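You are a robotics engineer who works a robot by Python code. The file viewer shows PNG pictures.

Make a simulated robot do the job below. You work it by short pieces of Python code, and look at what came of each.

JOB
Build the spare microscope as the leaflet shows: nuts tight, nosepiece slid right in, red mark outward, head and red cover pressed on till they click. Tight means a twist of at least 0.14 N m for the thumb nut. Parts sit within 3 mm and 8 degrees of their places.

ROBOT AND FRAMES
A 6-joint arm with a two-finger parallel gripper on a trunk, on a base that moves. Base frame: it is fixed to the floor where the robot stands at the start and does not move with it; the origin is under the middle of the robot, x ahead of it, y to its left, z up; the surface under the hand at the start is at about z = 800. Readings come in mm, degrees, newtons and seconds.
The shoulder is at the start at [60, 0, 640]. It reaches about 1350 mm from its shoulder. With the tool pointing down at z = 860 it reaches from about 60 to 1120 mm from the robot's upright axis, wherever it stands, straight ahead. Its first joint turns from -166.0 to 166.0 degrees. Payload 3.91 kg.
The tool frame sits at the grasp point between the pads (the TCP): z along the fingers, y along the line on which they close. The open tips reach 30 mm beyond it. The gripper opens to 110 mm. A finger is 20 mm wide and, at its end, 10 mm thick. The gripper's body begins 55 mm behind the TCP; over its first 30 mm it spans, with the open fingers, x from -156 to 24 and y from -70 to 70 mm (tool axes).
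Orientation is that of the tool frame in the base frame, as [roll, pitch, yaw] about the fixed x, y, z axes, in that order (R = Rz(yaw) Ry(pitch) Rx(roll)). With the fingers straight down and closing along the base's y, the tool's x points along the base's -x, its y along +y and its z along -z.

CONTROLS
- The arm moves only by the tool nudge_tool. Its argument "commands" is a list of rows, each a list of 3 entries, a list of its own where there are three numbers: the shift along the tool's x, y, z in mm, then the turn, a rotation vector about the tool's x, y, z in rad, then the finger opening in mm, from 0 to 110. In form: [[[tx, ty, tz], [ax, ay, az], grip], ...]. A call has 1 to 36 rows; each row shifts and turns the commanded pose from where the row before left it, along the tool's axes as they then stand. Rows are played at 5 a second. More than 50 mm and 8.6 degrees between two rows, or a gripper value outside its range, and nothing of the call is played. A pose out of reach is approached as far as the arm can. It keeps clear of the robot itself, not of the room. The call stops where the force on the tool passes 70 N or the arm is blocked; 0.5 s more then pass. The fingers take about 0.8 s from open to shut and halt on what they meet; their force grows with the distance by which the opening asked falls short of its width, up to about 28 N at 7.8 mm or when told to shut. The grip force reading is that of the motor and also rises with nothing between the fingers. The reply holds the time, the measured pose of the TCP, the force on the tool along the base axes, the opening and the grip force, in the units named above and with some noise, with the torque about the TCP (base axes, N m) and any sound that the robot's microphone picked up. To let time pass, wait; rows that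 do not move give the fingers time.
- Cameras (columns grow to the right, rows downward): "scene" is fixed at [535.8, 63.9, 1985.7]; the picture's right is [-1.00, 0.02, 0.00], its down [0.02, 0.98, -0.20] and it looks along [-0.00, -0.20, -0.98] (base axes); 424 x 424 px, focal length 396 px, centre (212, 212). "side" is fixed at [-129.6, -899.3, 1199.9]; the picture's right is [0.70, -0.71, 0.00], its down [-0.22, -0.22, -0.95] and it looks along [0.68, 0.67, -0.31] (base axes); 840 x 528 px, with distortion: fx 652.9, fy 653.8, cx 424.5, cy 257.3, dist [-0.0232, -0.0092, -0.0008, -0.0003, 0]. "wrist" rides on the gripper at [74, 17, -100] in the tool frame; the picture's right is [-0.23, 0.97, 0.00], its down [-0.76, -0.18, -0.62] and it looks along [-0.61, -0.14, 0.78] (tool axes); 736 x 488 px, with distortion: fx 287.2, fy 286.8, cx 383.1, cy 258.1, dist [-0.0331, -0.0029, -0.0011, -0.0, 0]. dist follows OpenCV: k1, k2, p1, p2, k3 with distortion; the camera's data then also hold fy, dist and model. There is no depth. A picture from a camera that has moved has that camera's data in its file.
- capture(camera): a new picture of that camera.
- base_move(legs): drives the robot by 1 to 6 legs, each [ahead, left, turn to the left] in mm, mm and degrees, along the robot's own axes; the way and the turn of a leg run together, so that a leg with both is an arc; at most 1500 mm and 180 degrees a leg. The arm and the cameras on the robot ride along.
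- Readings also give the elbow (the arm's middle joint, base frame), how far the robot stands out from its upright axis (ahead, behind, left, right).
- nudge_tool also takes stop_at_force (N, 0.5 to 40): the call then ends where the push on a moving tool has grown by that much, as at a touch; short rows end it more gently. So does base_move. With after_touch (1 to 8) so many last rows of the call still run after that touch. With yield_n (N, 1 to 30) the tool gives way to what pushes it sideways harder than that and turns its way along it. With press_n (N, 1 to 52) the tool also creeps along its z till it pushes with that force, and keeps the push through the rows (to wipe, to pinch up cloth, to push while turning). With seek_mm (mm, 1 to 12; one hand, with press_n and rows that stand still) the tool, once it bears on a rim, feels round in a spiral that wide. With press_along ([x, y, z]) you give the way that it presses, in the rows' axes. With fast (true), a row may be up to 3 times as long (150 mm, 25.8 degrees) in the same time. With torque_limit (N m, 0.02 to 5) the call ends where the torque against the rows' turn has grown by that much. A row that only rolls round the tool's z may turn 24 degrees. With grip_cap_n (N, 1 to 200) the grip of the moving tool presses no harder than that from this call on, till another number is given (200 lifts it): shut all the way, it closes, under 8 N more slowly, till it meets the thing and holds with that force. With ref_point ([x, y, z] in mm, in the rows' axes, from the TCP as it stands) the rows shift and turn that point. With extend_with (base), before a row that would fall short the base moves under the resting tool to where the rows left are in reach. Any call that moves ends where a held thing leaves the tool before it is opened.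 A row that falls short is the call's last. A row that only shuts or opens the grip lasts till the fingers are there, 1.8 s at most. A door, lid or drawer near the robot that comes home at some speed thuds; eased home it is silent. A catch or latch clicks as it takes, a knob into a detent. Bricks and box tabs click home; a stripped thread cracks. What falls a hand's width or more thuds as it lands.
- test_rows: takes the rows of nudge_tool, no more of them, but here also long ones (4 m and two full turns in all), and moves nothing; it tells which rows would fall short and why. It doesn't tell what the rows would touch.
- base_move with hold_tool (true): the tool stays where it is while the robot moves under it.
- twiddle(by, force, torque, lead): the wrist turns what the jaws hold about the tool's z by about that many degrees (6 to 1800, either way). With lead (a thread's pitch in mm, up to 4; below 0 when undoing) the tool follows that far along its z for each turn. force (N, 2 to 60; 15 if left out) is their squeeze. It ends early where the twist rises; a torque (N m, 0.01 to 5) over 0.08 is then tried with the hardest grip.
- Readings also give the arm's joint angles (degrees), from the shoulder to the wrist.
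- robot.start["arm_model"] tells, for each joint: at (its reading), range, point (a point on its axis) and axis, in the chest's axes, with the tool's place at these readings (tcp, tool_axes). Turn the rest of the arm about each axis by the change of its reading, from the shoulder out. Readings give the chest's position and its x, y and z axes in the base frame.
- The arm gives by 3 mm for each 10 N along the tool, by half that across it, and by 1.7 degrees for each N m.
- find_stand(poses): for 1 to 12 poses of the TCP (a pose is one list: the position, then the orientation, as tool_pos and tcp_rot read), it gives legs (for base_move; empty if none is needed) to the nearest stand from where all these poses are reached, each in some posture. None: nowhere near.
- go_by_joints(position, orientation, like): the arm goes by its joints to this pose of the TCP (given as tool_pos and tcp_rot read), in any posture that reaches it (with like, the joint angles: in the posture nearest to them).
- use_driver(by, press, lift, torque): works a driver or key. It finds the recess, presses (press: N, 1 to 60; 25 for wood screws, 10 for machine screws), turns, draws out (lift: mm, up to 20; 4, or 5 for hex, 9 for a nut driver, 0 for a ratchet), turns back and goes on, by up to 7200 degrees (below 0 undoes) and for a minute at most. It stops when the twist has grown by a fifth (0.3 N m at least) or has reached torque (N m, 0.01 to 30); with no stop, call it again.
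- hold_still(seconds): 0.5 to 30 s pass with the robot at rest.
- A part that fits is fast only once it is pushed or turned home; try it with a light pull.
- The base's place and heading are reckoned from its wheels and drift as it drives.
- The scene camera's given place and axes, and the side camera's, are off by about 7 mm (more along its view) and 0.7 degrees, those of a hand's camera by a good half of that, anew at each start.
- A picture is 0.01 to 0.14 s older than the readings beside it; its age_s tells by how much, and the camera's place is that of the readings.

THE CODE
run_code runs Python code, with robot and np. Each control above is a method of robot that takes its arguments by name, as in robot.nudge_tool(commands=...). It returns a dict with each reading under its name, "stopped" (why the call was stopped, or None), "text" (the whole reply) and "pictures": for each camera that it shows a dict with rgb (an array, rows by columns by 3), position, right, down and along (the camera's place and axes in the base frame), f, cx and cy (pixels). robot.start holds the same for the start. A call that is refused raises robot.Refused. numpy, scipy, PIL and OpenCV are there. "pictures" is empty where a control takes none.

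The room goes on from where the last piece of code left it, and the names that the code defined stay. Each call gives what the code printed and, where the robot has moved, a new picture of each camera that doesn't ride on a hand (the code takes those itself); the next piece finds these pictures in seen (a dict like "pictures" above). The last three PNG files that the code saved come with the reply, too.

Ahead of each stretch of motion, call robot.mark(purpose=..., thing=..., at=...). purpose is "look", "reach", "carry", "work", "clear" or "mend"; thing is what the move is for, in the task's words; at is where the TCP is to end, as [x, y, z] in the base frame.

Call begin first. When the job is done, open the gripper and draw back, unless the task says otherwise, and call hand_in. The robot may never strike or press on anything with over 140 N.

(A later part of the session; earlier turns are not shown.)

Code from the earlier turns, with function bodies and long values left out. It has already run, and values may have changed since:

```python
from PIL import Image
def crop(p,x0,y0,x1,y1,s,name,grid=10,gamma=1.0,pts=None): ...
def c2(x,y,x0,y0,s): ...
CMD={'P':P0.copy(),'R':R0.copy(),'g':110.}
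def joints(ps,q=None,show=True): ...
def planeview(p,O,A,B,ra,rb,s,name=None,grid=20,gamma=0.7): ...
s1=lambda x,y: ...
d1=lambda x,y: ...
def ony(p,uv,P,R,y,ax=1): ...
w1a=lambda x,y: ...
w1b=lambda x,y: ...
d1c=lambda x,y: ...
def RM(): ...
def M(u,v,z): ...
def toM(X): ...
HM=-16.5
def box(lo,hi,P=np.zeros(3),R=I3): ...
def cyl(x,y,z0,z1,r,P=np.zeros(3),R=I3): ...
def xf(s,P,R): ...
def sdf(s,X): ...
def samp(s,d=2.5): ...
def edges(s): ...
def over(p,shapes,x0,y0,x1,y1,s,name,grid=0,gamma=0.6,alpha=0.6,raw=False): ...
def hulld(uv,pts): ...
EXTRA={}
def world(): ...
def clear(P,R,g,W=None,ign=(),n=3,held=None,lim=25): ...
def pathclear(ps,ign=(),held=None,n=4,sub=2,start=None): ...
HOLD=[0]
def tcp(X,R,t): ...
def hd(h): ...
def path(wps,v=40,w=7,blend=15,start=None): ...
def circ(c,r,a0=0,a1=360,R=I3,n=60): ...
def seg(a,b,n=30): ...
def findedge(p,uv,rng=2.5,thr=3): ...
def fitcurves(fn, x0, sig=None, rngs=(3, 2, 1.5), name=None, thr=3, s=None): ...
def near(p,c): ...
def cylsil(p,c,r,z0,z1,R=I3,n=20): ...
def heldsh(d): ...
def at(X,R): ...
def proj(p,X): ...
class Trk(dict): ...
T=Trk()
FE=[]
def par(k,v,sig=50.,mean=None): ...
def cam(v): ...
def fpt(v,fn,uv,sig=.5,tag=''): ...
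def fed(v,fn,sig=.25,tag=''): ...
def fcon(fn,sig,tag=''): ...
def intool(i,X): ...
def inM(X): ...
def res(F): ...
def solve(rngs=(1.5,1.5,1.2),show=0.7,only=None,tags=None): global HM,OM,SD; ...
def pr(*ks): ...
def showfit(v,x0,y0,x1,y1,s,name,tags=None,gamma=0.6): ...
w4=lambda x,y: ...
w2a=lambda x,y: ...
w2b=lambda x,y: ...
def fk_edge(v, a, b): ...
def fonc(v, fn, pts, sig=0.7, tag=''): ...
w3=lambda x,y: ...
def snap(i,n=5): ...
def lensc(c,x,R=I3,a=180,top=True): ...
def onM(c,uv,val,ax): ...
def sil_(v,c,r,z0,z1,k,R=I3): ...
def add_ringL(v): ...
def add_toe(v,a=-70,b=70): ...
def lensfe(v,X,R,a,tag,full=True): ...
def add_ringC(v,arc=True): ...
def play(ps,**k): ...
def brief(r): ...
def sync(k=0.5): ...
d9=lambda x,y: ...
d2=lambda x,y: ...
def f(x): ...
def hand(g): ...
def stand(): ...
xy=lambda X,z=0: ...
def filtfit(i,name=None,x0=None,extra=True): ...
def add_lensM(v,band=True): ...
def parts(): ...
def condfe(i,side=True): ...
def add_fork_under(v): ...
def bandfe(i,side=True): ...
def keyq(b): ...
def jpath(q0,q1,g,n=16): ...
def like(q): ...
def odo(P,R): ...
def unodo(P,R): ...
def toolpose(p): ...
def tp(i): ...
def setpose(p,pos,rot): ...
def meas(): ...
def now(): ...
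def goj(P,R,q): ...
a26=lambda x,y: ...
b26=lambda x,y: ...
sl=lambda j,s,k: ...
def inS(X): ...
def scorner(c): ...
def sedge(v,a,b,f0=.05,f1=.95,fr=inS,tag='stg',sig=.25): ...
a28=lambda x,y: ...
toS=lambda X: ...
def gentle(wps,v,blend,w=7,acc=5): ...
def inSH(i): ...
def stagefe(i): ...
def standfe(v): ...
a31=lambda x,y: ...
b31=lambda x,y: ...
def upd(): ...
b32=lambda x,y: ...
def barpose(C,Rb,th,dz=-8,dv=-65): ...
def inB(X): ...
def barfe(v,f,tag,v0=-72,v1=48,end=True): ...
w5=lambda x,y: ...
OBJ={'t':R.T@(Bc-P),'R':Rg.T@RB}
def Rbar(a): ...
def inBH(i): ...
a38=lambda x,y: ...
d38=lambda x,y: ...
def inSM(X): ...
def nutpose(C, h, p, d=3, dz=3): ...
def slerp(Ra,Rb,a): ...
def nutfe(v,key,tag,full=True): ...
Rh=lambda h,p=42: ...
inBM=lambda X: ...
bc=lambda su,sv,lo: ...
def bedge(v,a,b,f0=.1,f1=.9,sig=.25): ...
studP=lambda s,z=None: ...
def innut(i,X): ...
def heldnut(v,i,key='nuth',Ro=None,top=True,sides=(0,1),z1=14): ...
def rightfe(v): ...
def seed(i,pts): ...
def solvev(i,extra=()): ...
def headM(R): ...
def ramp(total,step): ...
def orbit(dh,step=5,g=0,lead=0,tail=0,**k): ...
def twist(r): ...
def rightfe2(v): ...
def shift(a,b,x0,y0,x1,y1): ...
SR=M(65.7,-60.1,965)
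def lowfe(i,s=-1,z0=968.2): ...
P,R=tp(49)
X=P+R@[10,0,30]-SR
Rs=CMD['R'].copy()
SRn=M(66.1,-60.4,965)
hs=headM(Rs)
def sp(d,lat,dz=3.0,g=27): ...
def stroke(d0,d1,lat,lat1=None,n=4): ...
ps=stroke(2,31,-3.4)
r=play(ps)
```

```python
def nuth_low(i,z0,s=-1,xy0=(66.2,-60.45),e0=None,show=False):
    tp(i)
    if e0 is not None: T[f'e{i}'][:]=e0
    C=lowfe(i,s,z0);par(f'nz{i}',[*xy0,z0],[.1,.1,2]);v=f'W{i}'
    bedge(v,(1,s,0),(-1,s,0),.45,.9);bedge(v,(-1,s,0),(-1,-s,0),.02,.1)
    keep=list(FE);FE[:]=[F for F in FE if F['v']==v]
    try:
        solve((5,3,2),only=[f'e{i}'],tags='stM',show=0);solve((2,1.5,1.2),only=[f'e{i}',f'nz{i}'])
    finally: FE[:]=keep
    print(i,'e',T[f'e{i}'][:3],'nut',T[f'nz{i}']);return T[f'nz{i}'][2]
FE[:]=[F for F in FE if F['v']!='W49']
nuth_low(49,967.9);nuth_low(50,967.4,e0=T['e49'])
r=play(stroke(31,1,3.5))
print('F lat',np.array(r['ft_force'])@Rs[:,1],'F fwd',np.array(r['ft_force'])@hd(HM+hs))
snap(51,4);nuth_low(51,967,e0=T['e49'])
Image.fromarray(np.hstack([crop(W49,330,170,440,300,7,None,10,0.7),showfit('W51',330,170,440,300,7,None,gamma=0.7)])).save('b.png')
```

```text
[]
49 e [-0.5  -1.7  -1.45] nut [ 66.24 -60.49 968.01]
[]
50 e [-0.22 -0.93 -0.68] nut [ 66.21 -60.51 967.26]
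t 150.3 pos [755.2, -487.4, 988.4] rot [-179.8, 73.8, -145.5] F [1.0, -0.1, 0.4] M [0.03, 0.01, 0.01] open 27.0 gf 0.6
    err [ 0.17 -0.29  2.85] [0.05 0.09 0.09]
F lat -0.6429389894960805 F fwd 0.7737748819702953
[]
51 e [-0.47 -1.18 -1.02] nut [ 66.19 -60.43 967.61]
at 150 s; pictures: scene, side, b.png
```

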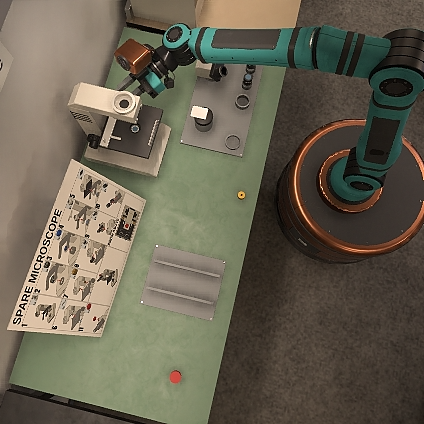

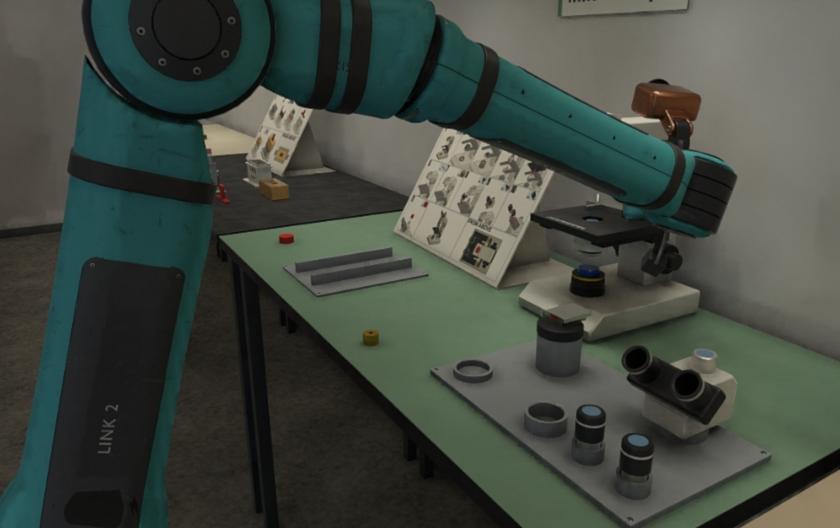

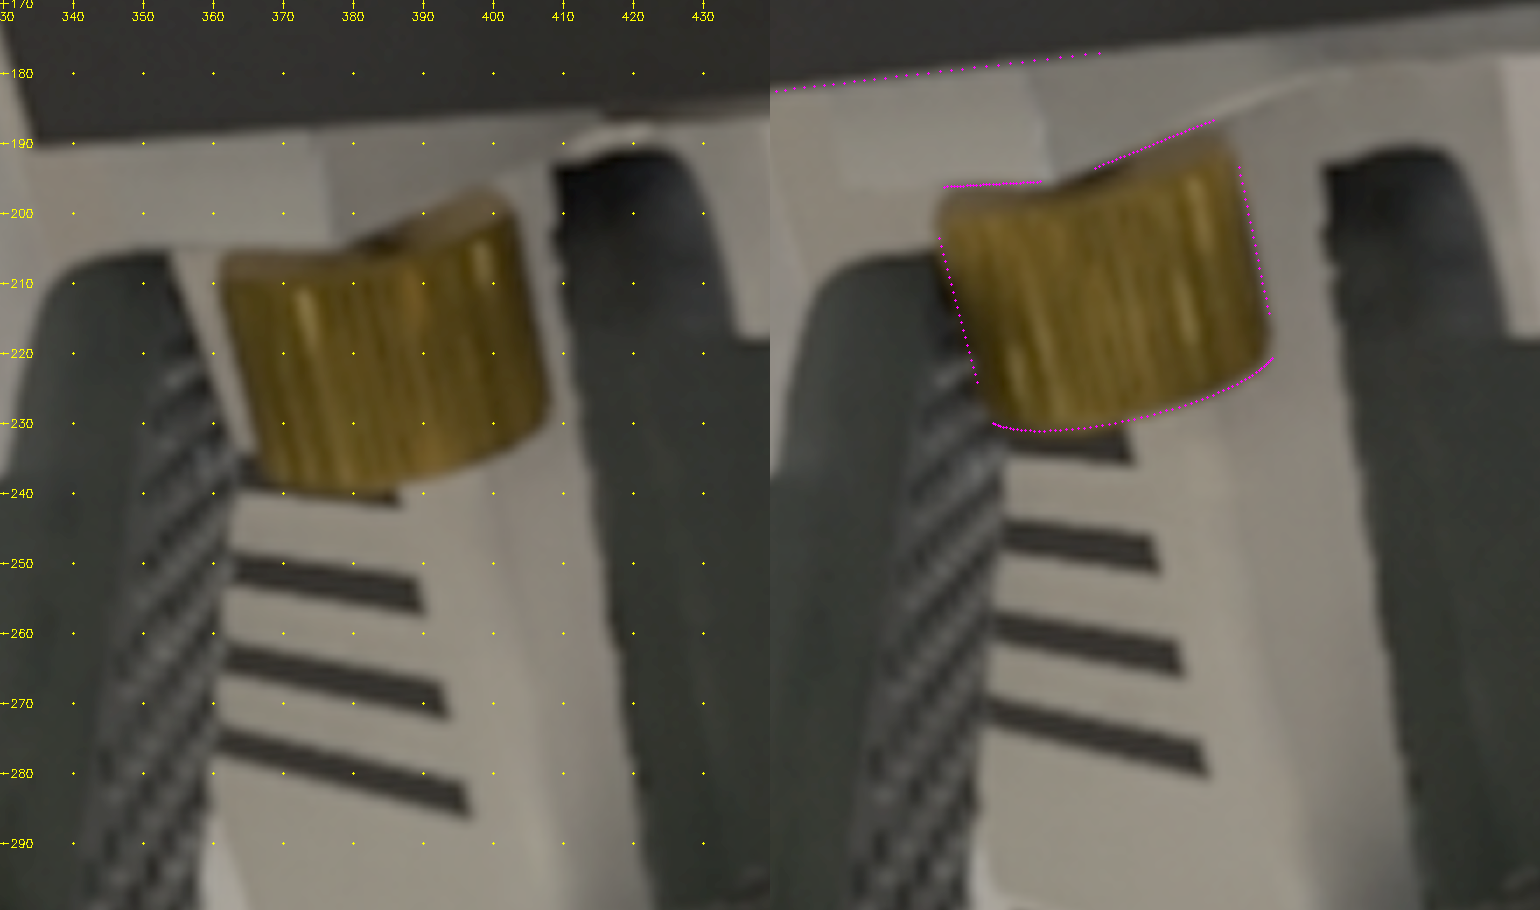

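```python
def rep(r): F=np.array(r['ft_force']);print('F lat',round(F@Rs[:,1],1),'F fwd',round(F@hd(HM+hs),1))
r=play(stroke(1,31,-3.4,-3.4)+stroke(31,1,4.4,4.8));rep(r)
snap(52,4);nuth_low(52,967,e0=T['e51'])
Image.fromarray(np.hstack([crop(W51,330,170,440,260,7,None,10,0.7),showfit('W52',330,170,440,260,7,None,gamma=0.7)])).save('b.png')
print('stand shift',shift(D40,D52,565,260,615,300))
```

```text
t 152.7 pos [754.8, -487.1, 986.1] rot [-179.5, 74.0, -145.5] F [5.4, -3.0, 1.0] M [-0.03, 0.01, -0.14] open 27.9 gf 2.8
    err [ 0.5  -1.07  0.55] [ 0.1  -0.12 -0.2 ]
F lat -5.5 F fwd 2.8
[]
52 e [-0.01 -1.07 -1.06] nut [ 66.19 -60.44 967.17]
stand shift (array([0.17, 0.2 ], dtype=float32), 0.965)
at 153 s; pictures: scene, side, b.png
```

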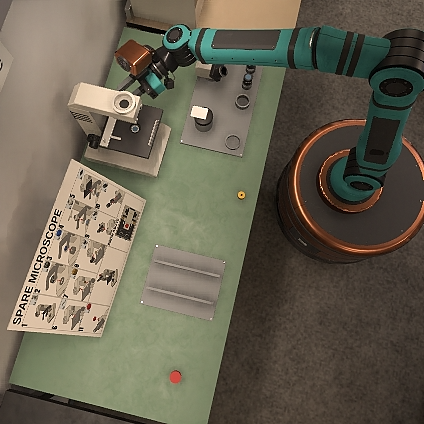

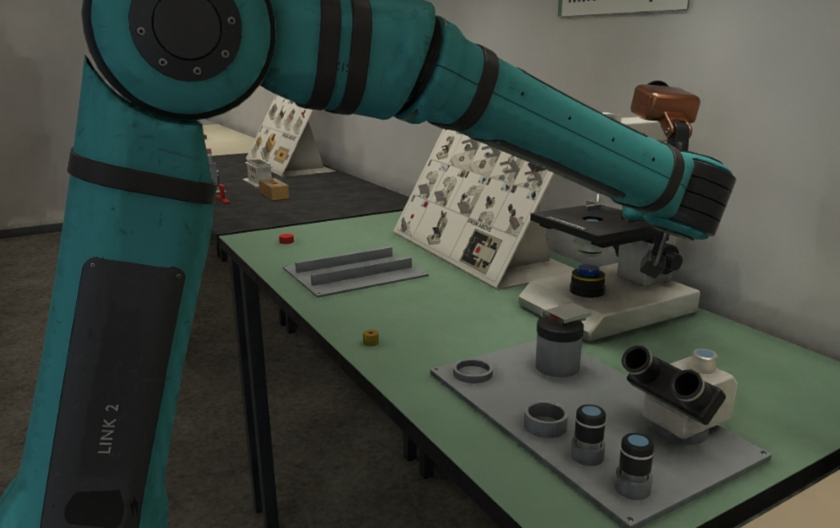

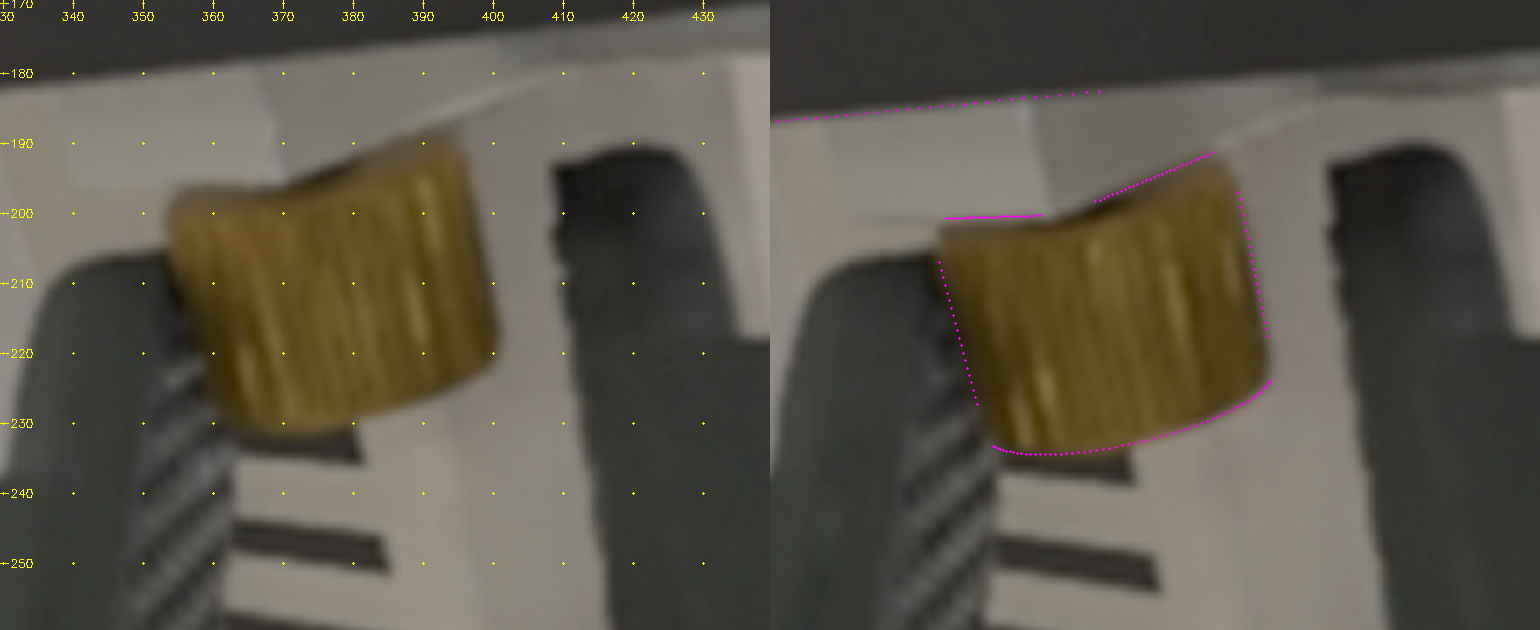

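```python
z=967.17;i=52
for c_ in range(3):
    r=play(stroke(1,31,-3.5,-3.5)+stroke(31,1,4.4,4.8));rep(r)
    i+=1;snap(i,4);zn=nuth_low(i,z-0.4,e0=T[f'e{i-1}'])
    dz=z-zn;z=zn
    if dz<0.25 or z<965.3: break
Image.fromarray(np.hstack([crop(globals()[f'W{j}'],340,175,415,245,6,None,10,0.7) for j in range(52,i+1)])).save('b.png')
print('stand shift',shift(D52,globals()[f'D{i}'],565,260,615,300))
```

```text
t 155.3 pos [754.4, -485.9, 988.3] rot [-179.5, 73.8, -145.5] F [3.9, -2.8, -0.9] M [-0.01, -0.02, -0.11] open 27.8 gf 2.5
    err [0.1  0.14 2.75] [-0.02  0.04 -0.2 ]
F lat -4.5 F fwd 1.7
[]
53 e [ 0.03 -2.17 -1.58] nut [ 66.21 -60.47 966.7 ]
t 157.9 pos [754.3, -487.9, 988.6] rot [-179.3, 73.8, -145.4] F [3.6, -5.0, -0.4] M [-0.02, -0.05, -0.17] open 28.0 gf 2.7
    err [-0.01 -1.86  3.05] [-0.06  0.01 -0.29]
F lat -6.2 F fwd 0.2
[]
54 e [-0.77 -0.74 -1.41] nut [ 66.19 -60.44 966.3 ]
t 160.4 pos [755.4, -486.3, 987.5] rot [-179.5, 73.7, -145.6] F [4.1, -1.7, -0.8] M [-0.01, -0.05, -0.12] open 27.9 gf 2.1
    err [ 1.1  -0.27  1.95] [-0.07  0.13 -0.3 ]
F lat -3.7 F fwd 2.5
[]
55 e [-0.67 -1.73 -0.37] nut [ 66.19 -60.45 965.92]
stand shift (array([-0.03,  0.02], dtype=float32), 1.0)
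at 160 s; pictures: scene, side, b.png
```

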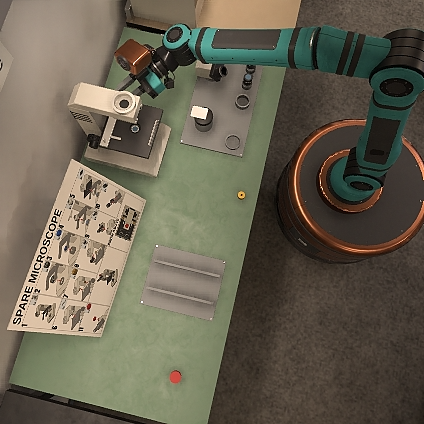

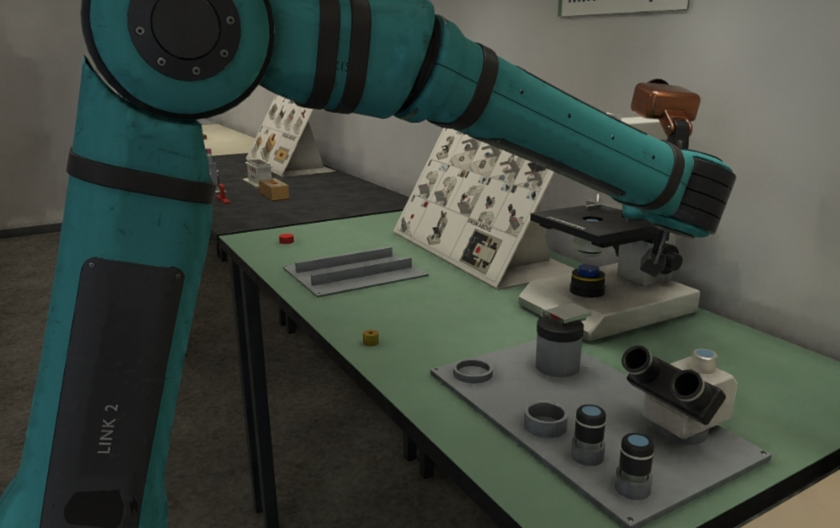

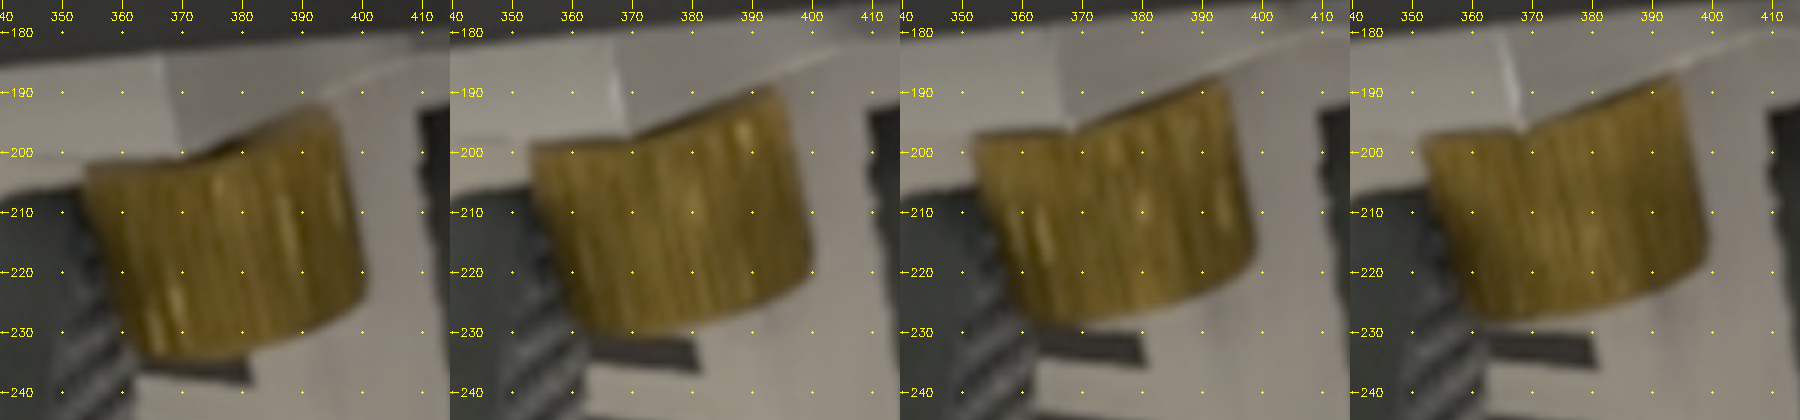

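```python
i0=i
for c_ in range(2):
    r=play(stroke(1,32,-3.7,-3.7)+stroke(32,1,4.6,5.0));rep(r)
    i+=1;snap(i,4);zn=nuth_low(i,z-0.4,e0=T[f'e{i-1}'])
    dz=z-zn;z=zn
    if dz<0.25 or np.array(r['ft_force'])@hd(HM+hs)>4: break
Image.fromarray(np.hstack([crop(globals()[f'W{j}'],340,175,415,245,7,None,10,0.7) for j in range(i0,i+1)])).save('b.png')
print('stand shift',shift(D52,globals()[f'D{i}'],565,260,615,300))
```

```text
t 162.9 pos [755.9, -488.2, 986.9] rot [-179.6, 73.8, -145.5] F [1.4, -1.5, 0.5] M [-0.02, -0.01, -0.05] open 27.2 gf 0.5
    err [ 1.7  -2.34  1.35] [ 0.01  0.06 -0.1 ]
F lat -2.0 F fwd 0.3
[]
56 e [-0.92 -0.63 -1.01] nut [ 66.18 -60.43 965.63]
t 165.3 pos [754.8, -487.1, 986.5] rot [-179.5, 73.8, -145.5] F [4.8, -2.7, -0.4] M [-0.01, -0.06, -0.08] open 27.7 gf 2.6
    err [ 0.61 -1.23  0.95] [-0.02  0.04 -0.2 ]
F lat -4.9 F fwd 2.5
[]
57 e [-0.93 -1.16 -0.89] nut [ 66.19 -60.43 965.04]
stand shift (array([-0.02,  0.01], dtype=float32), 1.0)
at 165 s; pictures: scene, side, b.png
```

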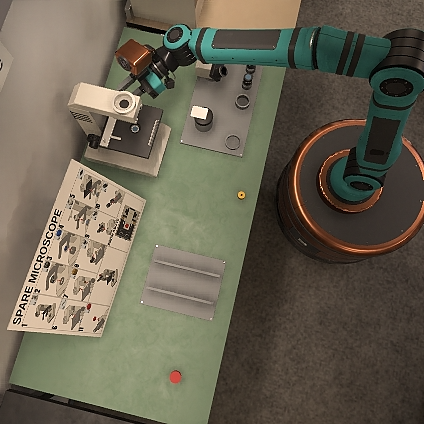

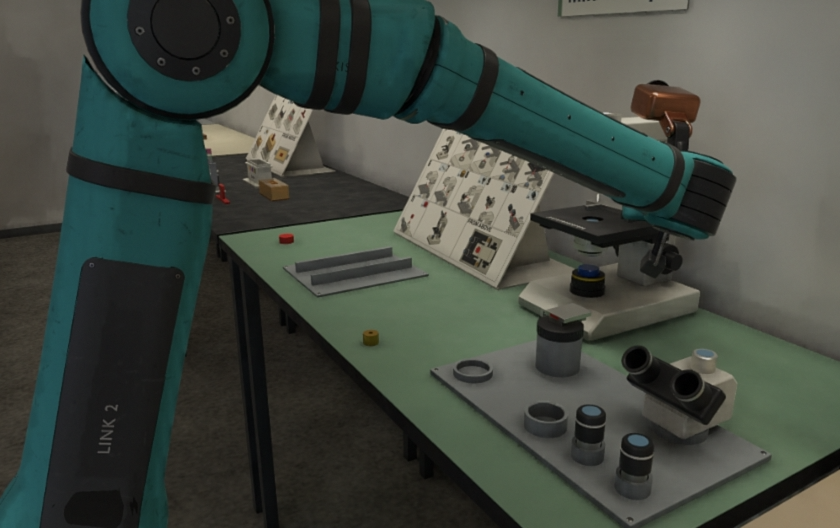

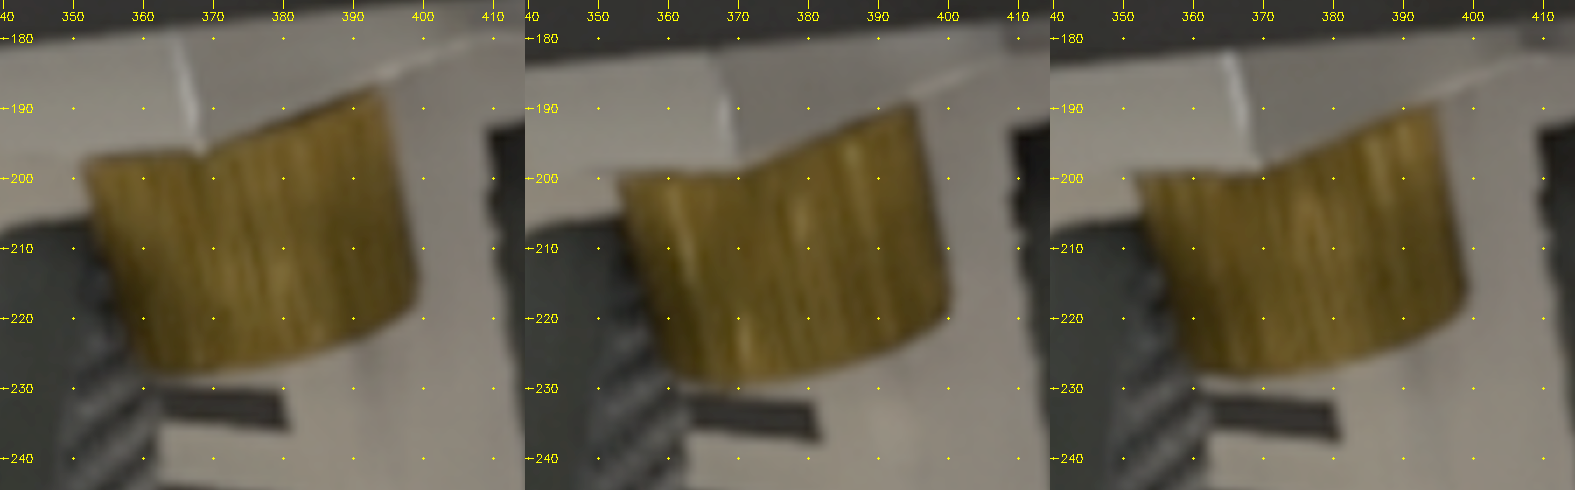

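```python
r=play(stroke(1,32,-3.7,-3.7));rep(r)
r=play(stroke(32,2,4.6,5.0));rep(r)
i+=1;snap(i,4);zn=nuth_low(i,z-0.2,e0=T[f'e{i-1}'])
Image.fromarray(np.hstack([crop(globals()[f'W{j}'],340,175,415,245,7,None,10,0.7) for j in range(i-1,i+1)])).save('b.png')
```

```text
t 166.8 pos [783.7, -475.4, 987.7] rot [-179.9, 73.8, -145.8] F [-3.0, 2.1, 0.6] M [0.03, 0.0, -0.03] open 27.4 gf 1.7
    err [-1.02  0.26  2.15] [ 0.08  0.11 -0.12]
F lat 3.4 F fwd -1.3
t 168.2 pos [756.5, -485.6, 987.8] rot [-179.4, 73.9, -145.5] F [7.1, -4.7, -1.1] M [-0.04, -0.02, -0.14] open 28.2 gf 3.7
    err [ 1.48 -0.3   2.25] [ 0.02 -0.06 -0.3 ]
F lat -7.9 F fwd 3.3
[]
58 e [-0.48 -1.39 -1.03] nut [ 66.21 -60.46 964.98]
at 168 s; pictures: scene, side, b.png
```

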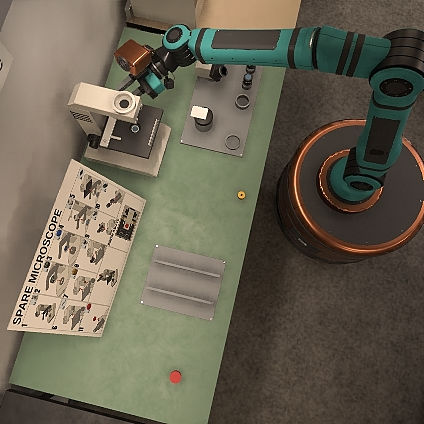

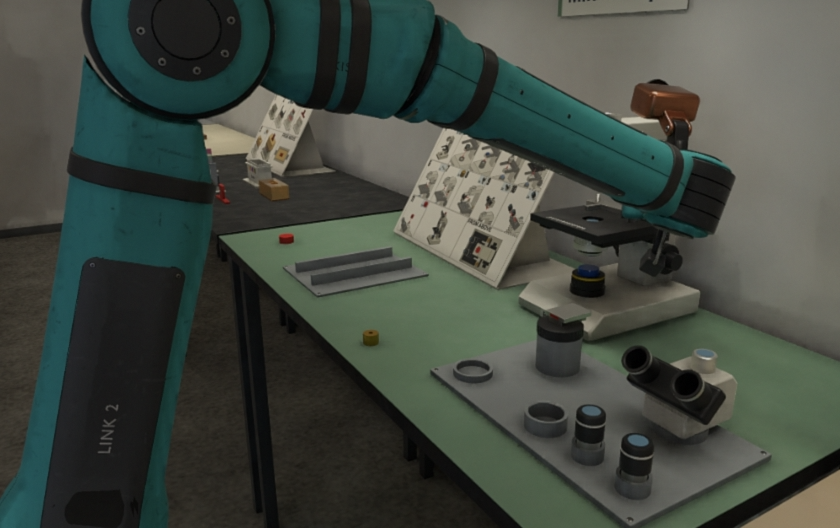

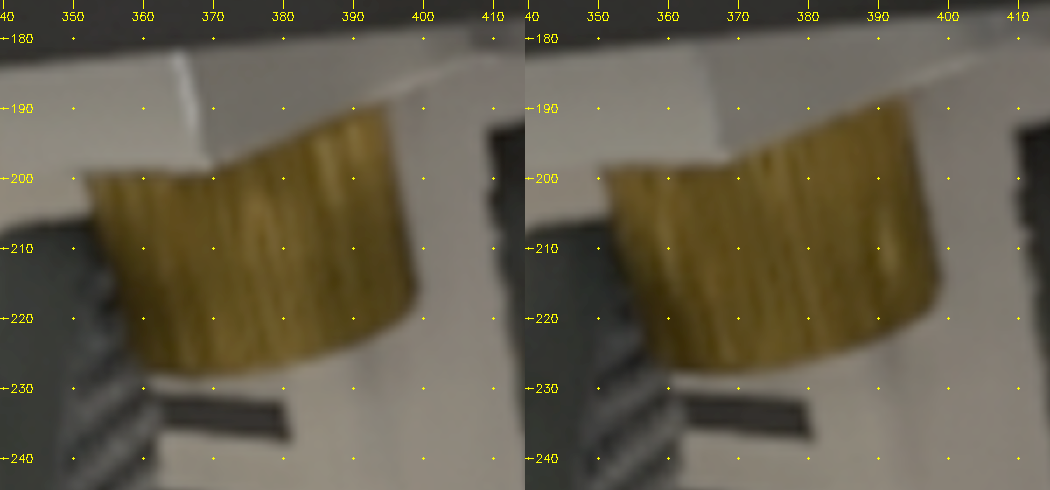

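```python
P,R=tp(58);print(P-CMD['P'])
CMD['P']=CMD['P']+[0.5,-0.6,1.0]
Wd=world()
for h in (90,80,50,35,30,25): print(h,clear(*nutpose(SRn,h,18,15,3),32,Wd,['studR','Mh_bar','Mh_p2'],4))
ps=[(*nutpose(SRn,hs+(86-hs)*a,16+2*a,4+11*a,3),32) for a in (0,0.1,0.3,0.5,0.7,0.9,1)]
print(pathclear(ps,ign=['studR'],n=6));joints(ps)
r=play(ps)
snap(59,4)
crop(W59,0,0,736,488,1.6,'a.png',0,0.7)
over(cam('W59'),[cyl(SRn[0],SRn[1],965,980.5,11.1),EXTRA['Mh_bar']],320,150,450,270,10,'b.png',10,0.7,0.4,True)
```

```text
[ 0.97 -1.47  1.51]
90 [(10.2, 'tip-', 'column'), (11.5, 'tip+', 'stageM'), (11.5, 'tip-', 'stageM'), (20.2, 'fin+', 'stageM')]
80 [(11.5, 'tip+', 'stageM'), (11.9, 'tip-', 'stageM'), (13.5, 'tip-', 'column'), (20.2, 'fin+', 'stageM')]
50 [(11.5, 'tip+', 'stageM'), (13.3, 'tip-', 'stageM'), (20.2, 'fin+', 'stageM'), (20.7, 'fin-', 'stageM')]
35 [(11.5, 'tip+', 'stageM'), (13.0, 'tip-', 'stageM'), (13.5, 'copper', 'ringH'), (15.0, 'tip+', 'column')]
30 [(11.1, 'copper', 'ringH'), (11.5, 'tip+', 'stageM'), (12.8, 'tip-', 'stageM'), (13.5, 'tip+', 'column')]
25 [(10.1, 'copper', 'ringH'), (11.5, 'tip+', 'stageM'), (12.0, 'tip+', 'column'), (12.6, 'tip-', 'stageM')]
[(3.4, 'tip+', 'Mh_bar', 0), (3.4, 'tip+', 'Mh_p2', 0), (4.2, 'tip-', 'Mh_bar', 0), (11.5, 'tip+', 'stageM', 0), (11.5, 'tip-', 'stageM', 0), (11.7, 'tip-', 'column', 6)]
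n 7 end [  21.   23.   85.   72.   86. -107.] min [  19.   11.   85.   72.   51. -107.] max [  21.   23.  102.   88.   86. -106.] step [1. 2. 4. 4. 7. 0.]
t 170.1 pos [772.3, -485.6, 988.1] rot [-179.7, 71.8, -109.5] F [-0.7, 0.3, -0.4] M [0.0, -0.01, -0.01] open 32.4 gf 0.0
    err [-1.88  0.2   1.72] [-0.22 -0.02  0.03]
at 170 s; pictures: scene, side, a.png, b.png
```

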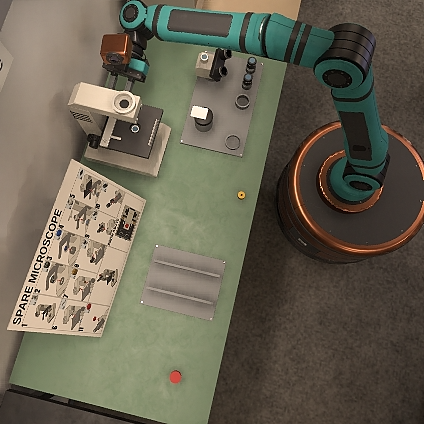

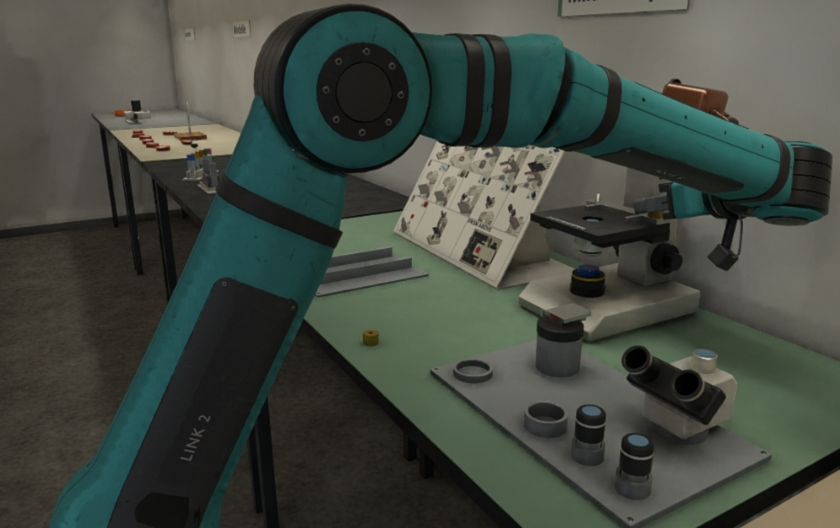

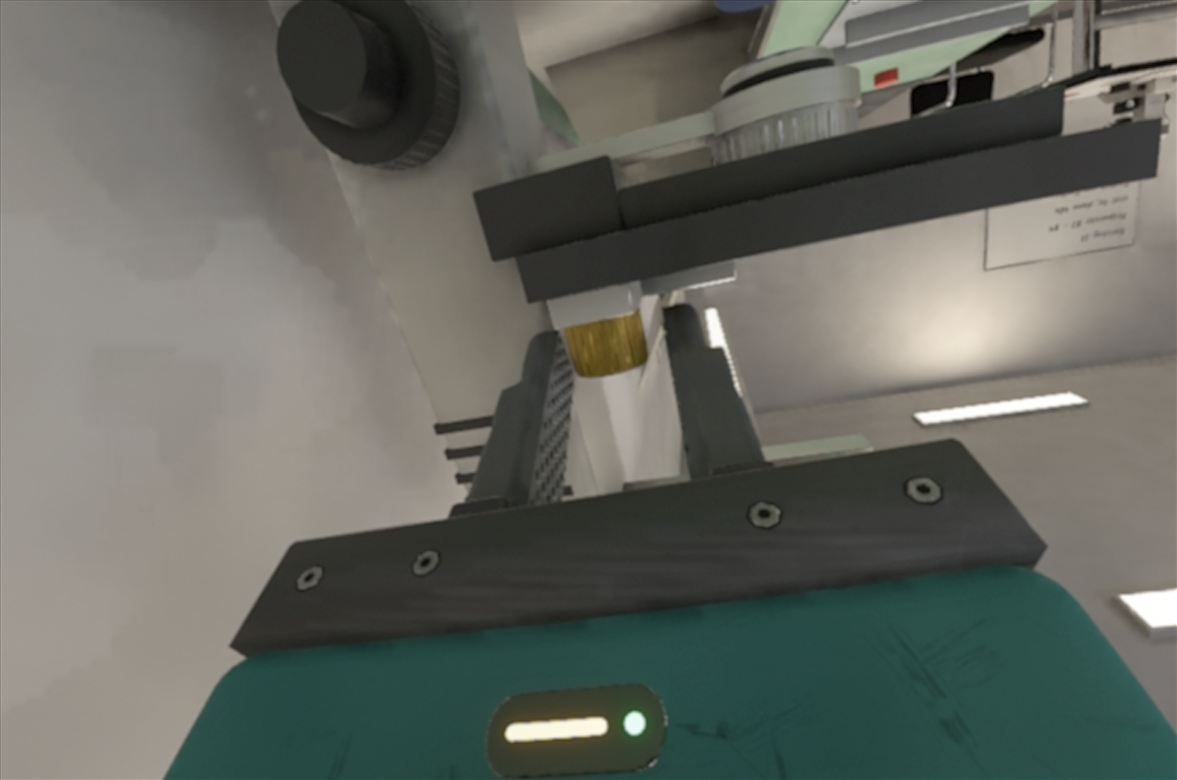

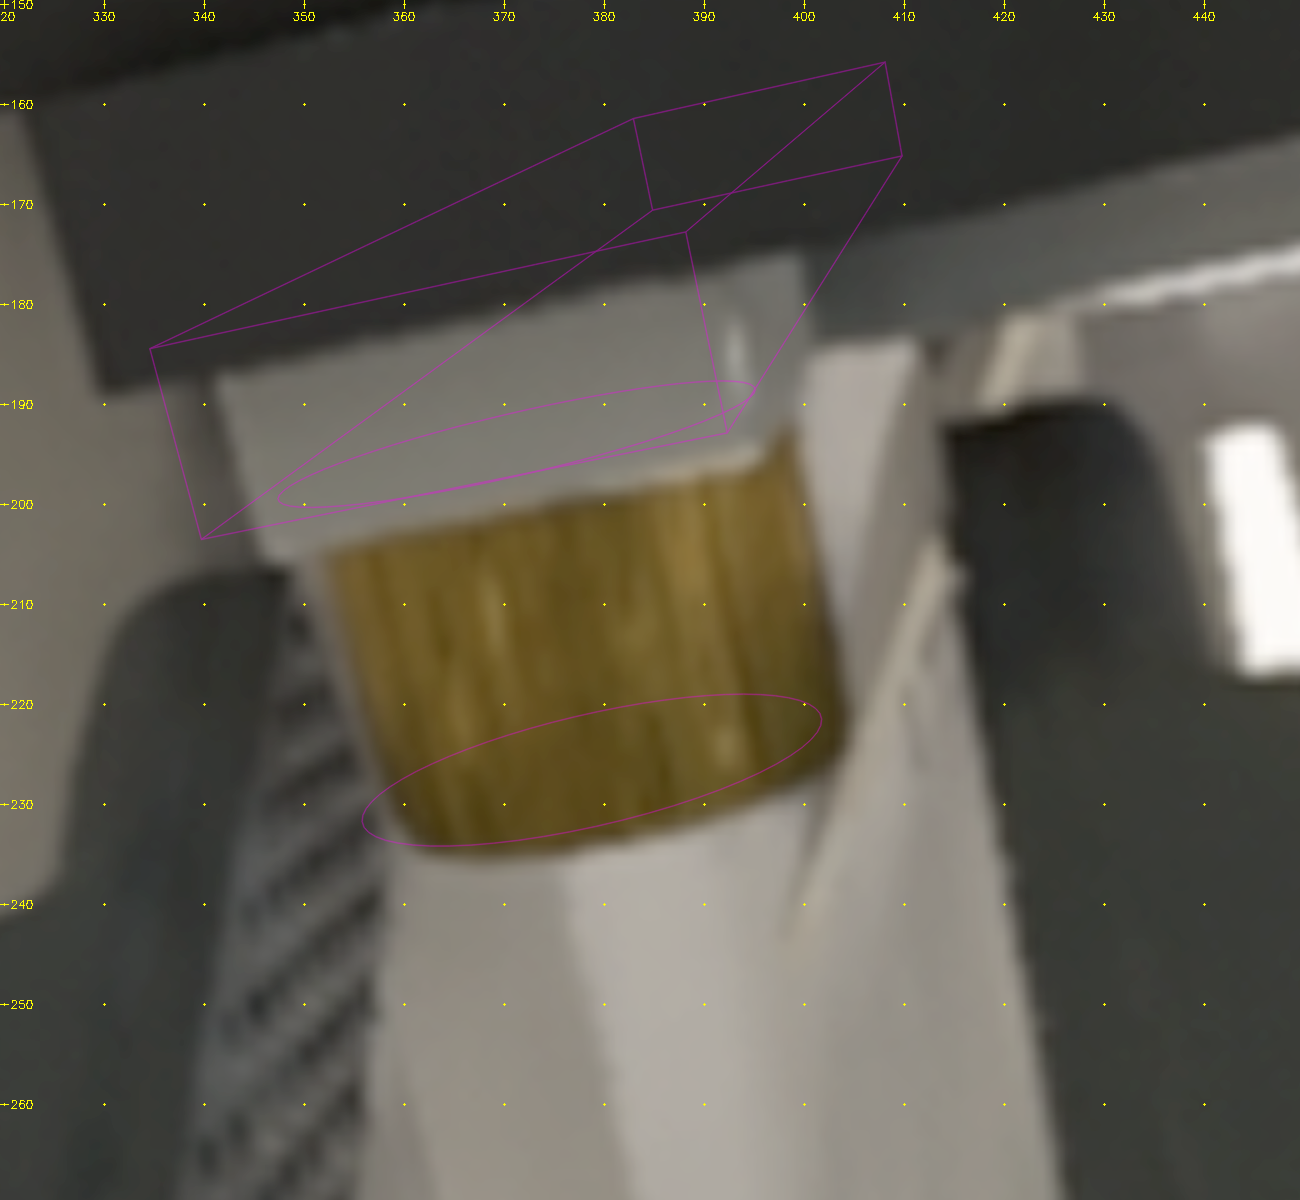

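```python
seed(59,[(lambda:inSM(scorner((1,-1,0))),(329.7,189.3)),(lambda:inSM(scorner((0,-1,0))),c2(1157,177,0,0,1.6))])
nuth_low(59,965,xy0=(66.0,-60.2))
P,R=tp(59);CMD['P'],CMD['R']=P,R;Cn=inM(T['nz59']);t=R.T@(Cn-P);print('nut in tool',t,'corner z',(P+R@[10,0,30])[2])
Pg=P+R[:,1]*t[1]+[0,0,967.8-(P+R@[10,0,30])[2]]
r=play([(Pg,R,32),(Pg,R,0),(Pg,R,0),(Pg,R,0)],grip_cap_n=200)
OBJ['t']=R.T@(Cn-Pg);HOLD[0]=22;print(twist(r))
```

```text
[]
59 e [ 1.38 -1.1  -1.34] nut [ 66.27 -60.26 964.85]
nut in tool [17.84 -0.53 17.65] corner z 968.4615622408716
t 171.1 pos [774.2, -486.6, 987.4] rot [-179.9, 71.9, -109.6] F [-0.1, -0.2, 2.0] M [0.04, -0.03, 0.01] open 20.9 gf 28.3
    ['mean force: [0.24, -0.55, 0.69]']
    err [ 0.09 -0.16  1.16] [0.04 0.01 0.03]
0.009702222978490401
at 171 s; pictures: scene, side
```

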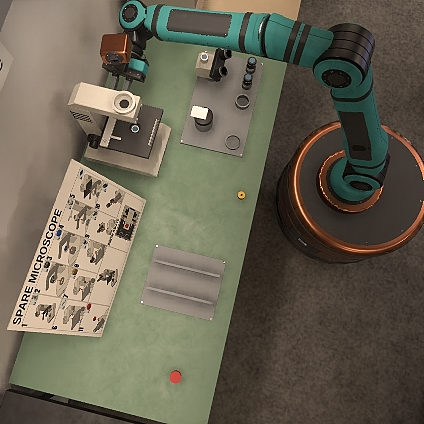

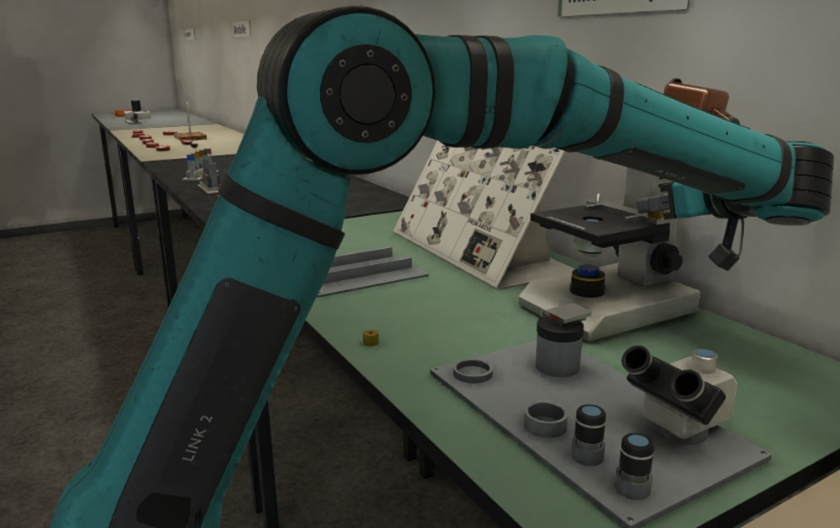

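```python
snap(60,3)
r=orbit(-54,2.5,torque_limit=0.17)
print(r['text'])
snap(61,3)
Image.fromarray(np.hstack([crop(globals()[f'W{j}'],340,175,420,250,9,None,10,0.7) for j in (60,61)])).save('b.png')
x=robot.capture(camera='scene');print({k:v for k,v in x.items() if k!='pictures'})
```

```text
t 174.1 pos [771.5, -483.1, 986.3] rot [-179.9, 72.4, -129.0] F [-0.1, -0.6, 2.9] M [0.02, -0.04, -0.15] open 20.7 gf 28.4
    ['stopped in row 9: the torque grew by the amount asked; the commanded pose is now the measured one']
heading 66.7 pitch 17.6 roll -0.0 nut [ 66.47 -58.35 963.86] Tz -0.147
t: 174.1
tool_pos: [771.5, -483.1, 986.3]
tcp_rot: [-179.9, 72.4, -129.0]
ft_force: [-0.1, -0.6, 2.9]
moment: [0.02, -0.04, -0.15]
opening: 20.7
gripper_force: 28.4
joint angles: [20.5, 15.9, 0.0, 94.1, 78.8, 67.2, -105.2]
elbow: [146.6, -448.7, 1197.3]
joints allow a turn about the tool's z of: [270.0, -60.0]
robot x, y, heading: [-105.3, -373.2, 0.1]
stands out: [913.0, 305.0, 305.0, 318.0]
chest position: [-45.0, -374.8, 638.9]
chest axes: [[1.0, -0.0025, -0.004], [0.0025, 1.0, 0.0011], [0.004, -0.0011, 1.0]]
stopped in row 9: the torque grew by the amount asked; the commanded pose is now the measured one
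{'stopped': None, 'text': 'taken', 'taken': ''}
at 174 s; pictures: scene, side, b.png
```

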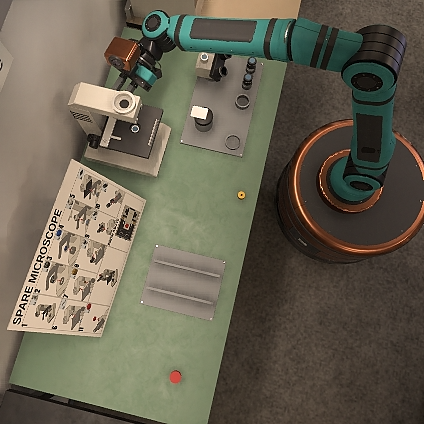

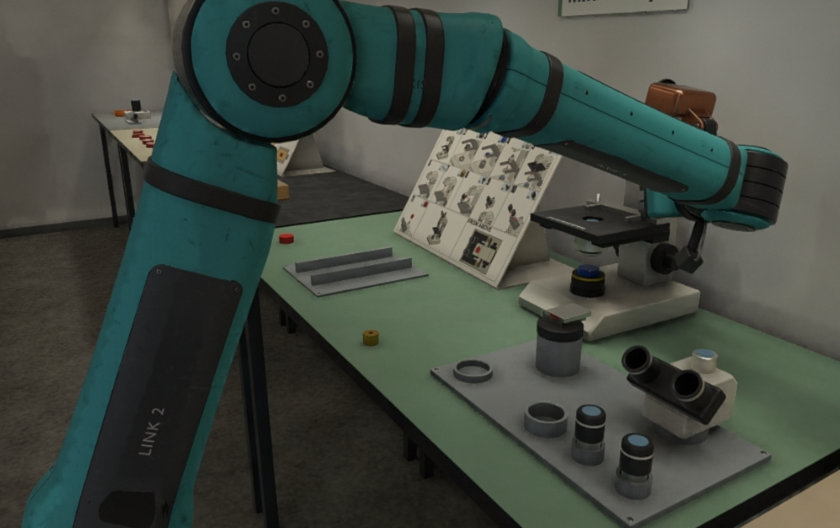

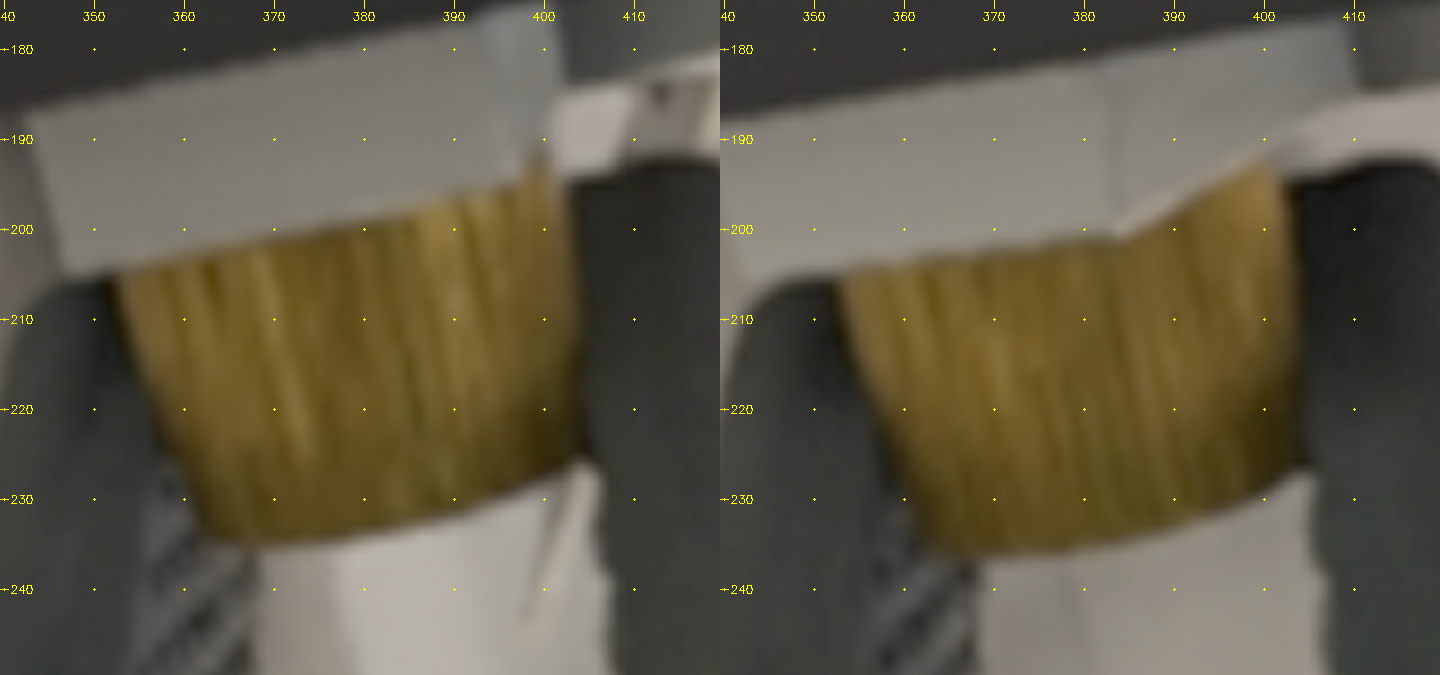

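```python
r=orbit(-3,1.5)
if twist(r)<0.2: r=orbit(-3,1.5)
```

```text
t 175.0 pos [771.1, -483.0, 986.2] rot [180.0, 72.5, -131.5] F [1.0, 0.9, 1.3] M [0.03, 0.03, 0.23] open 20.7 gf 27.5
heading 64.3 pitch 17.5 roll 0.0 nut [ 66.5  -58.52 963.78] Tz 0.232
at 175 s; pictures: scene, side
```

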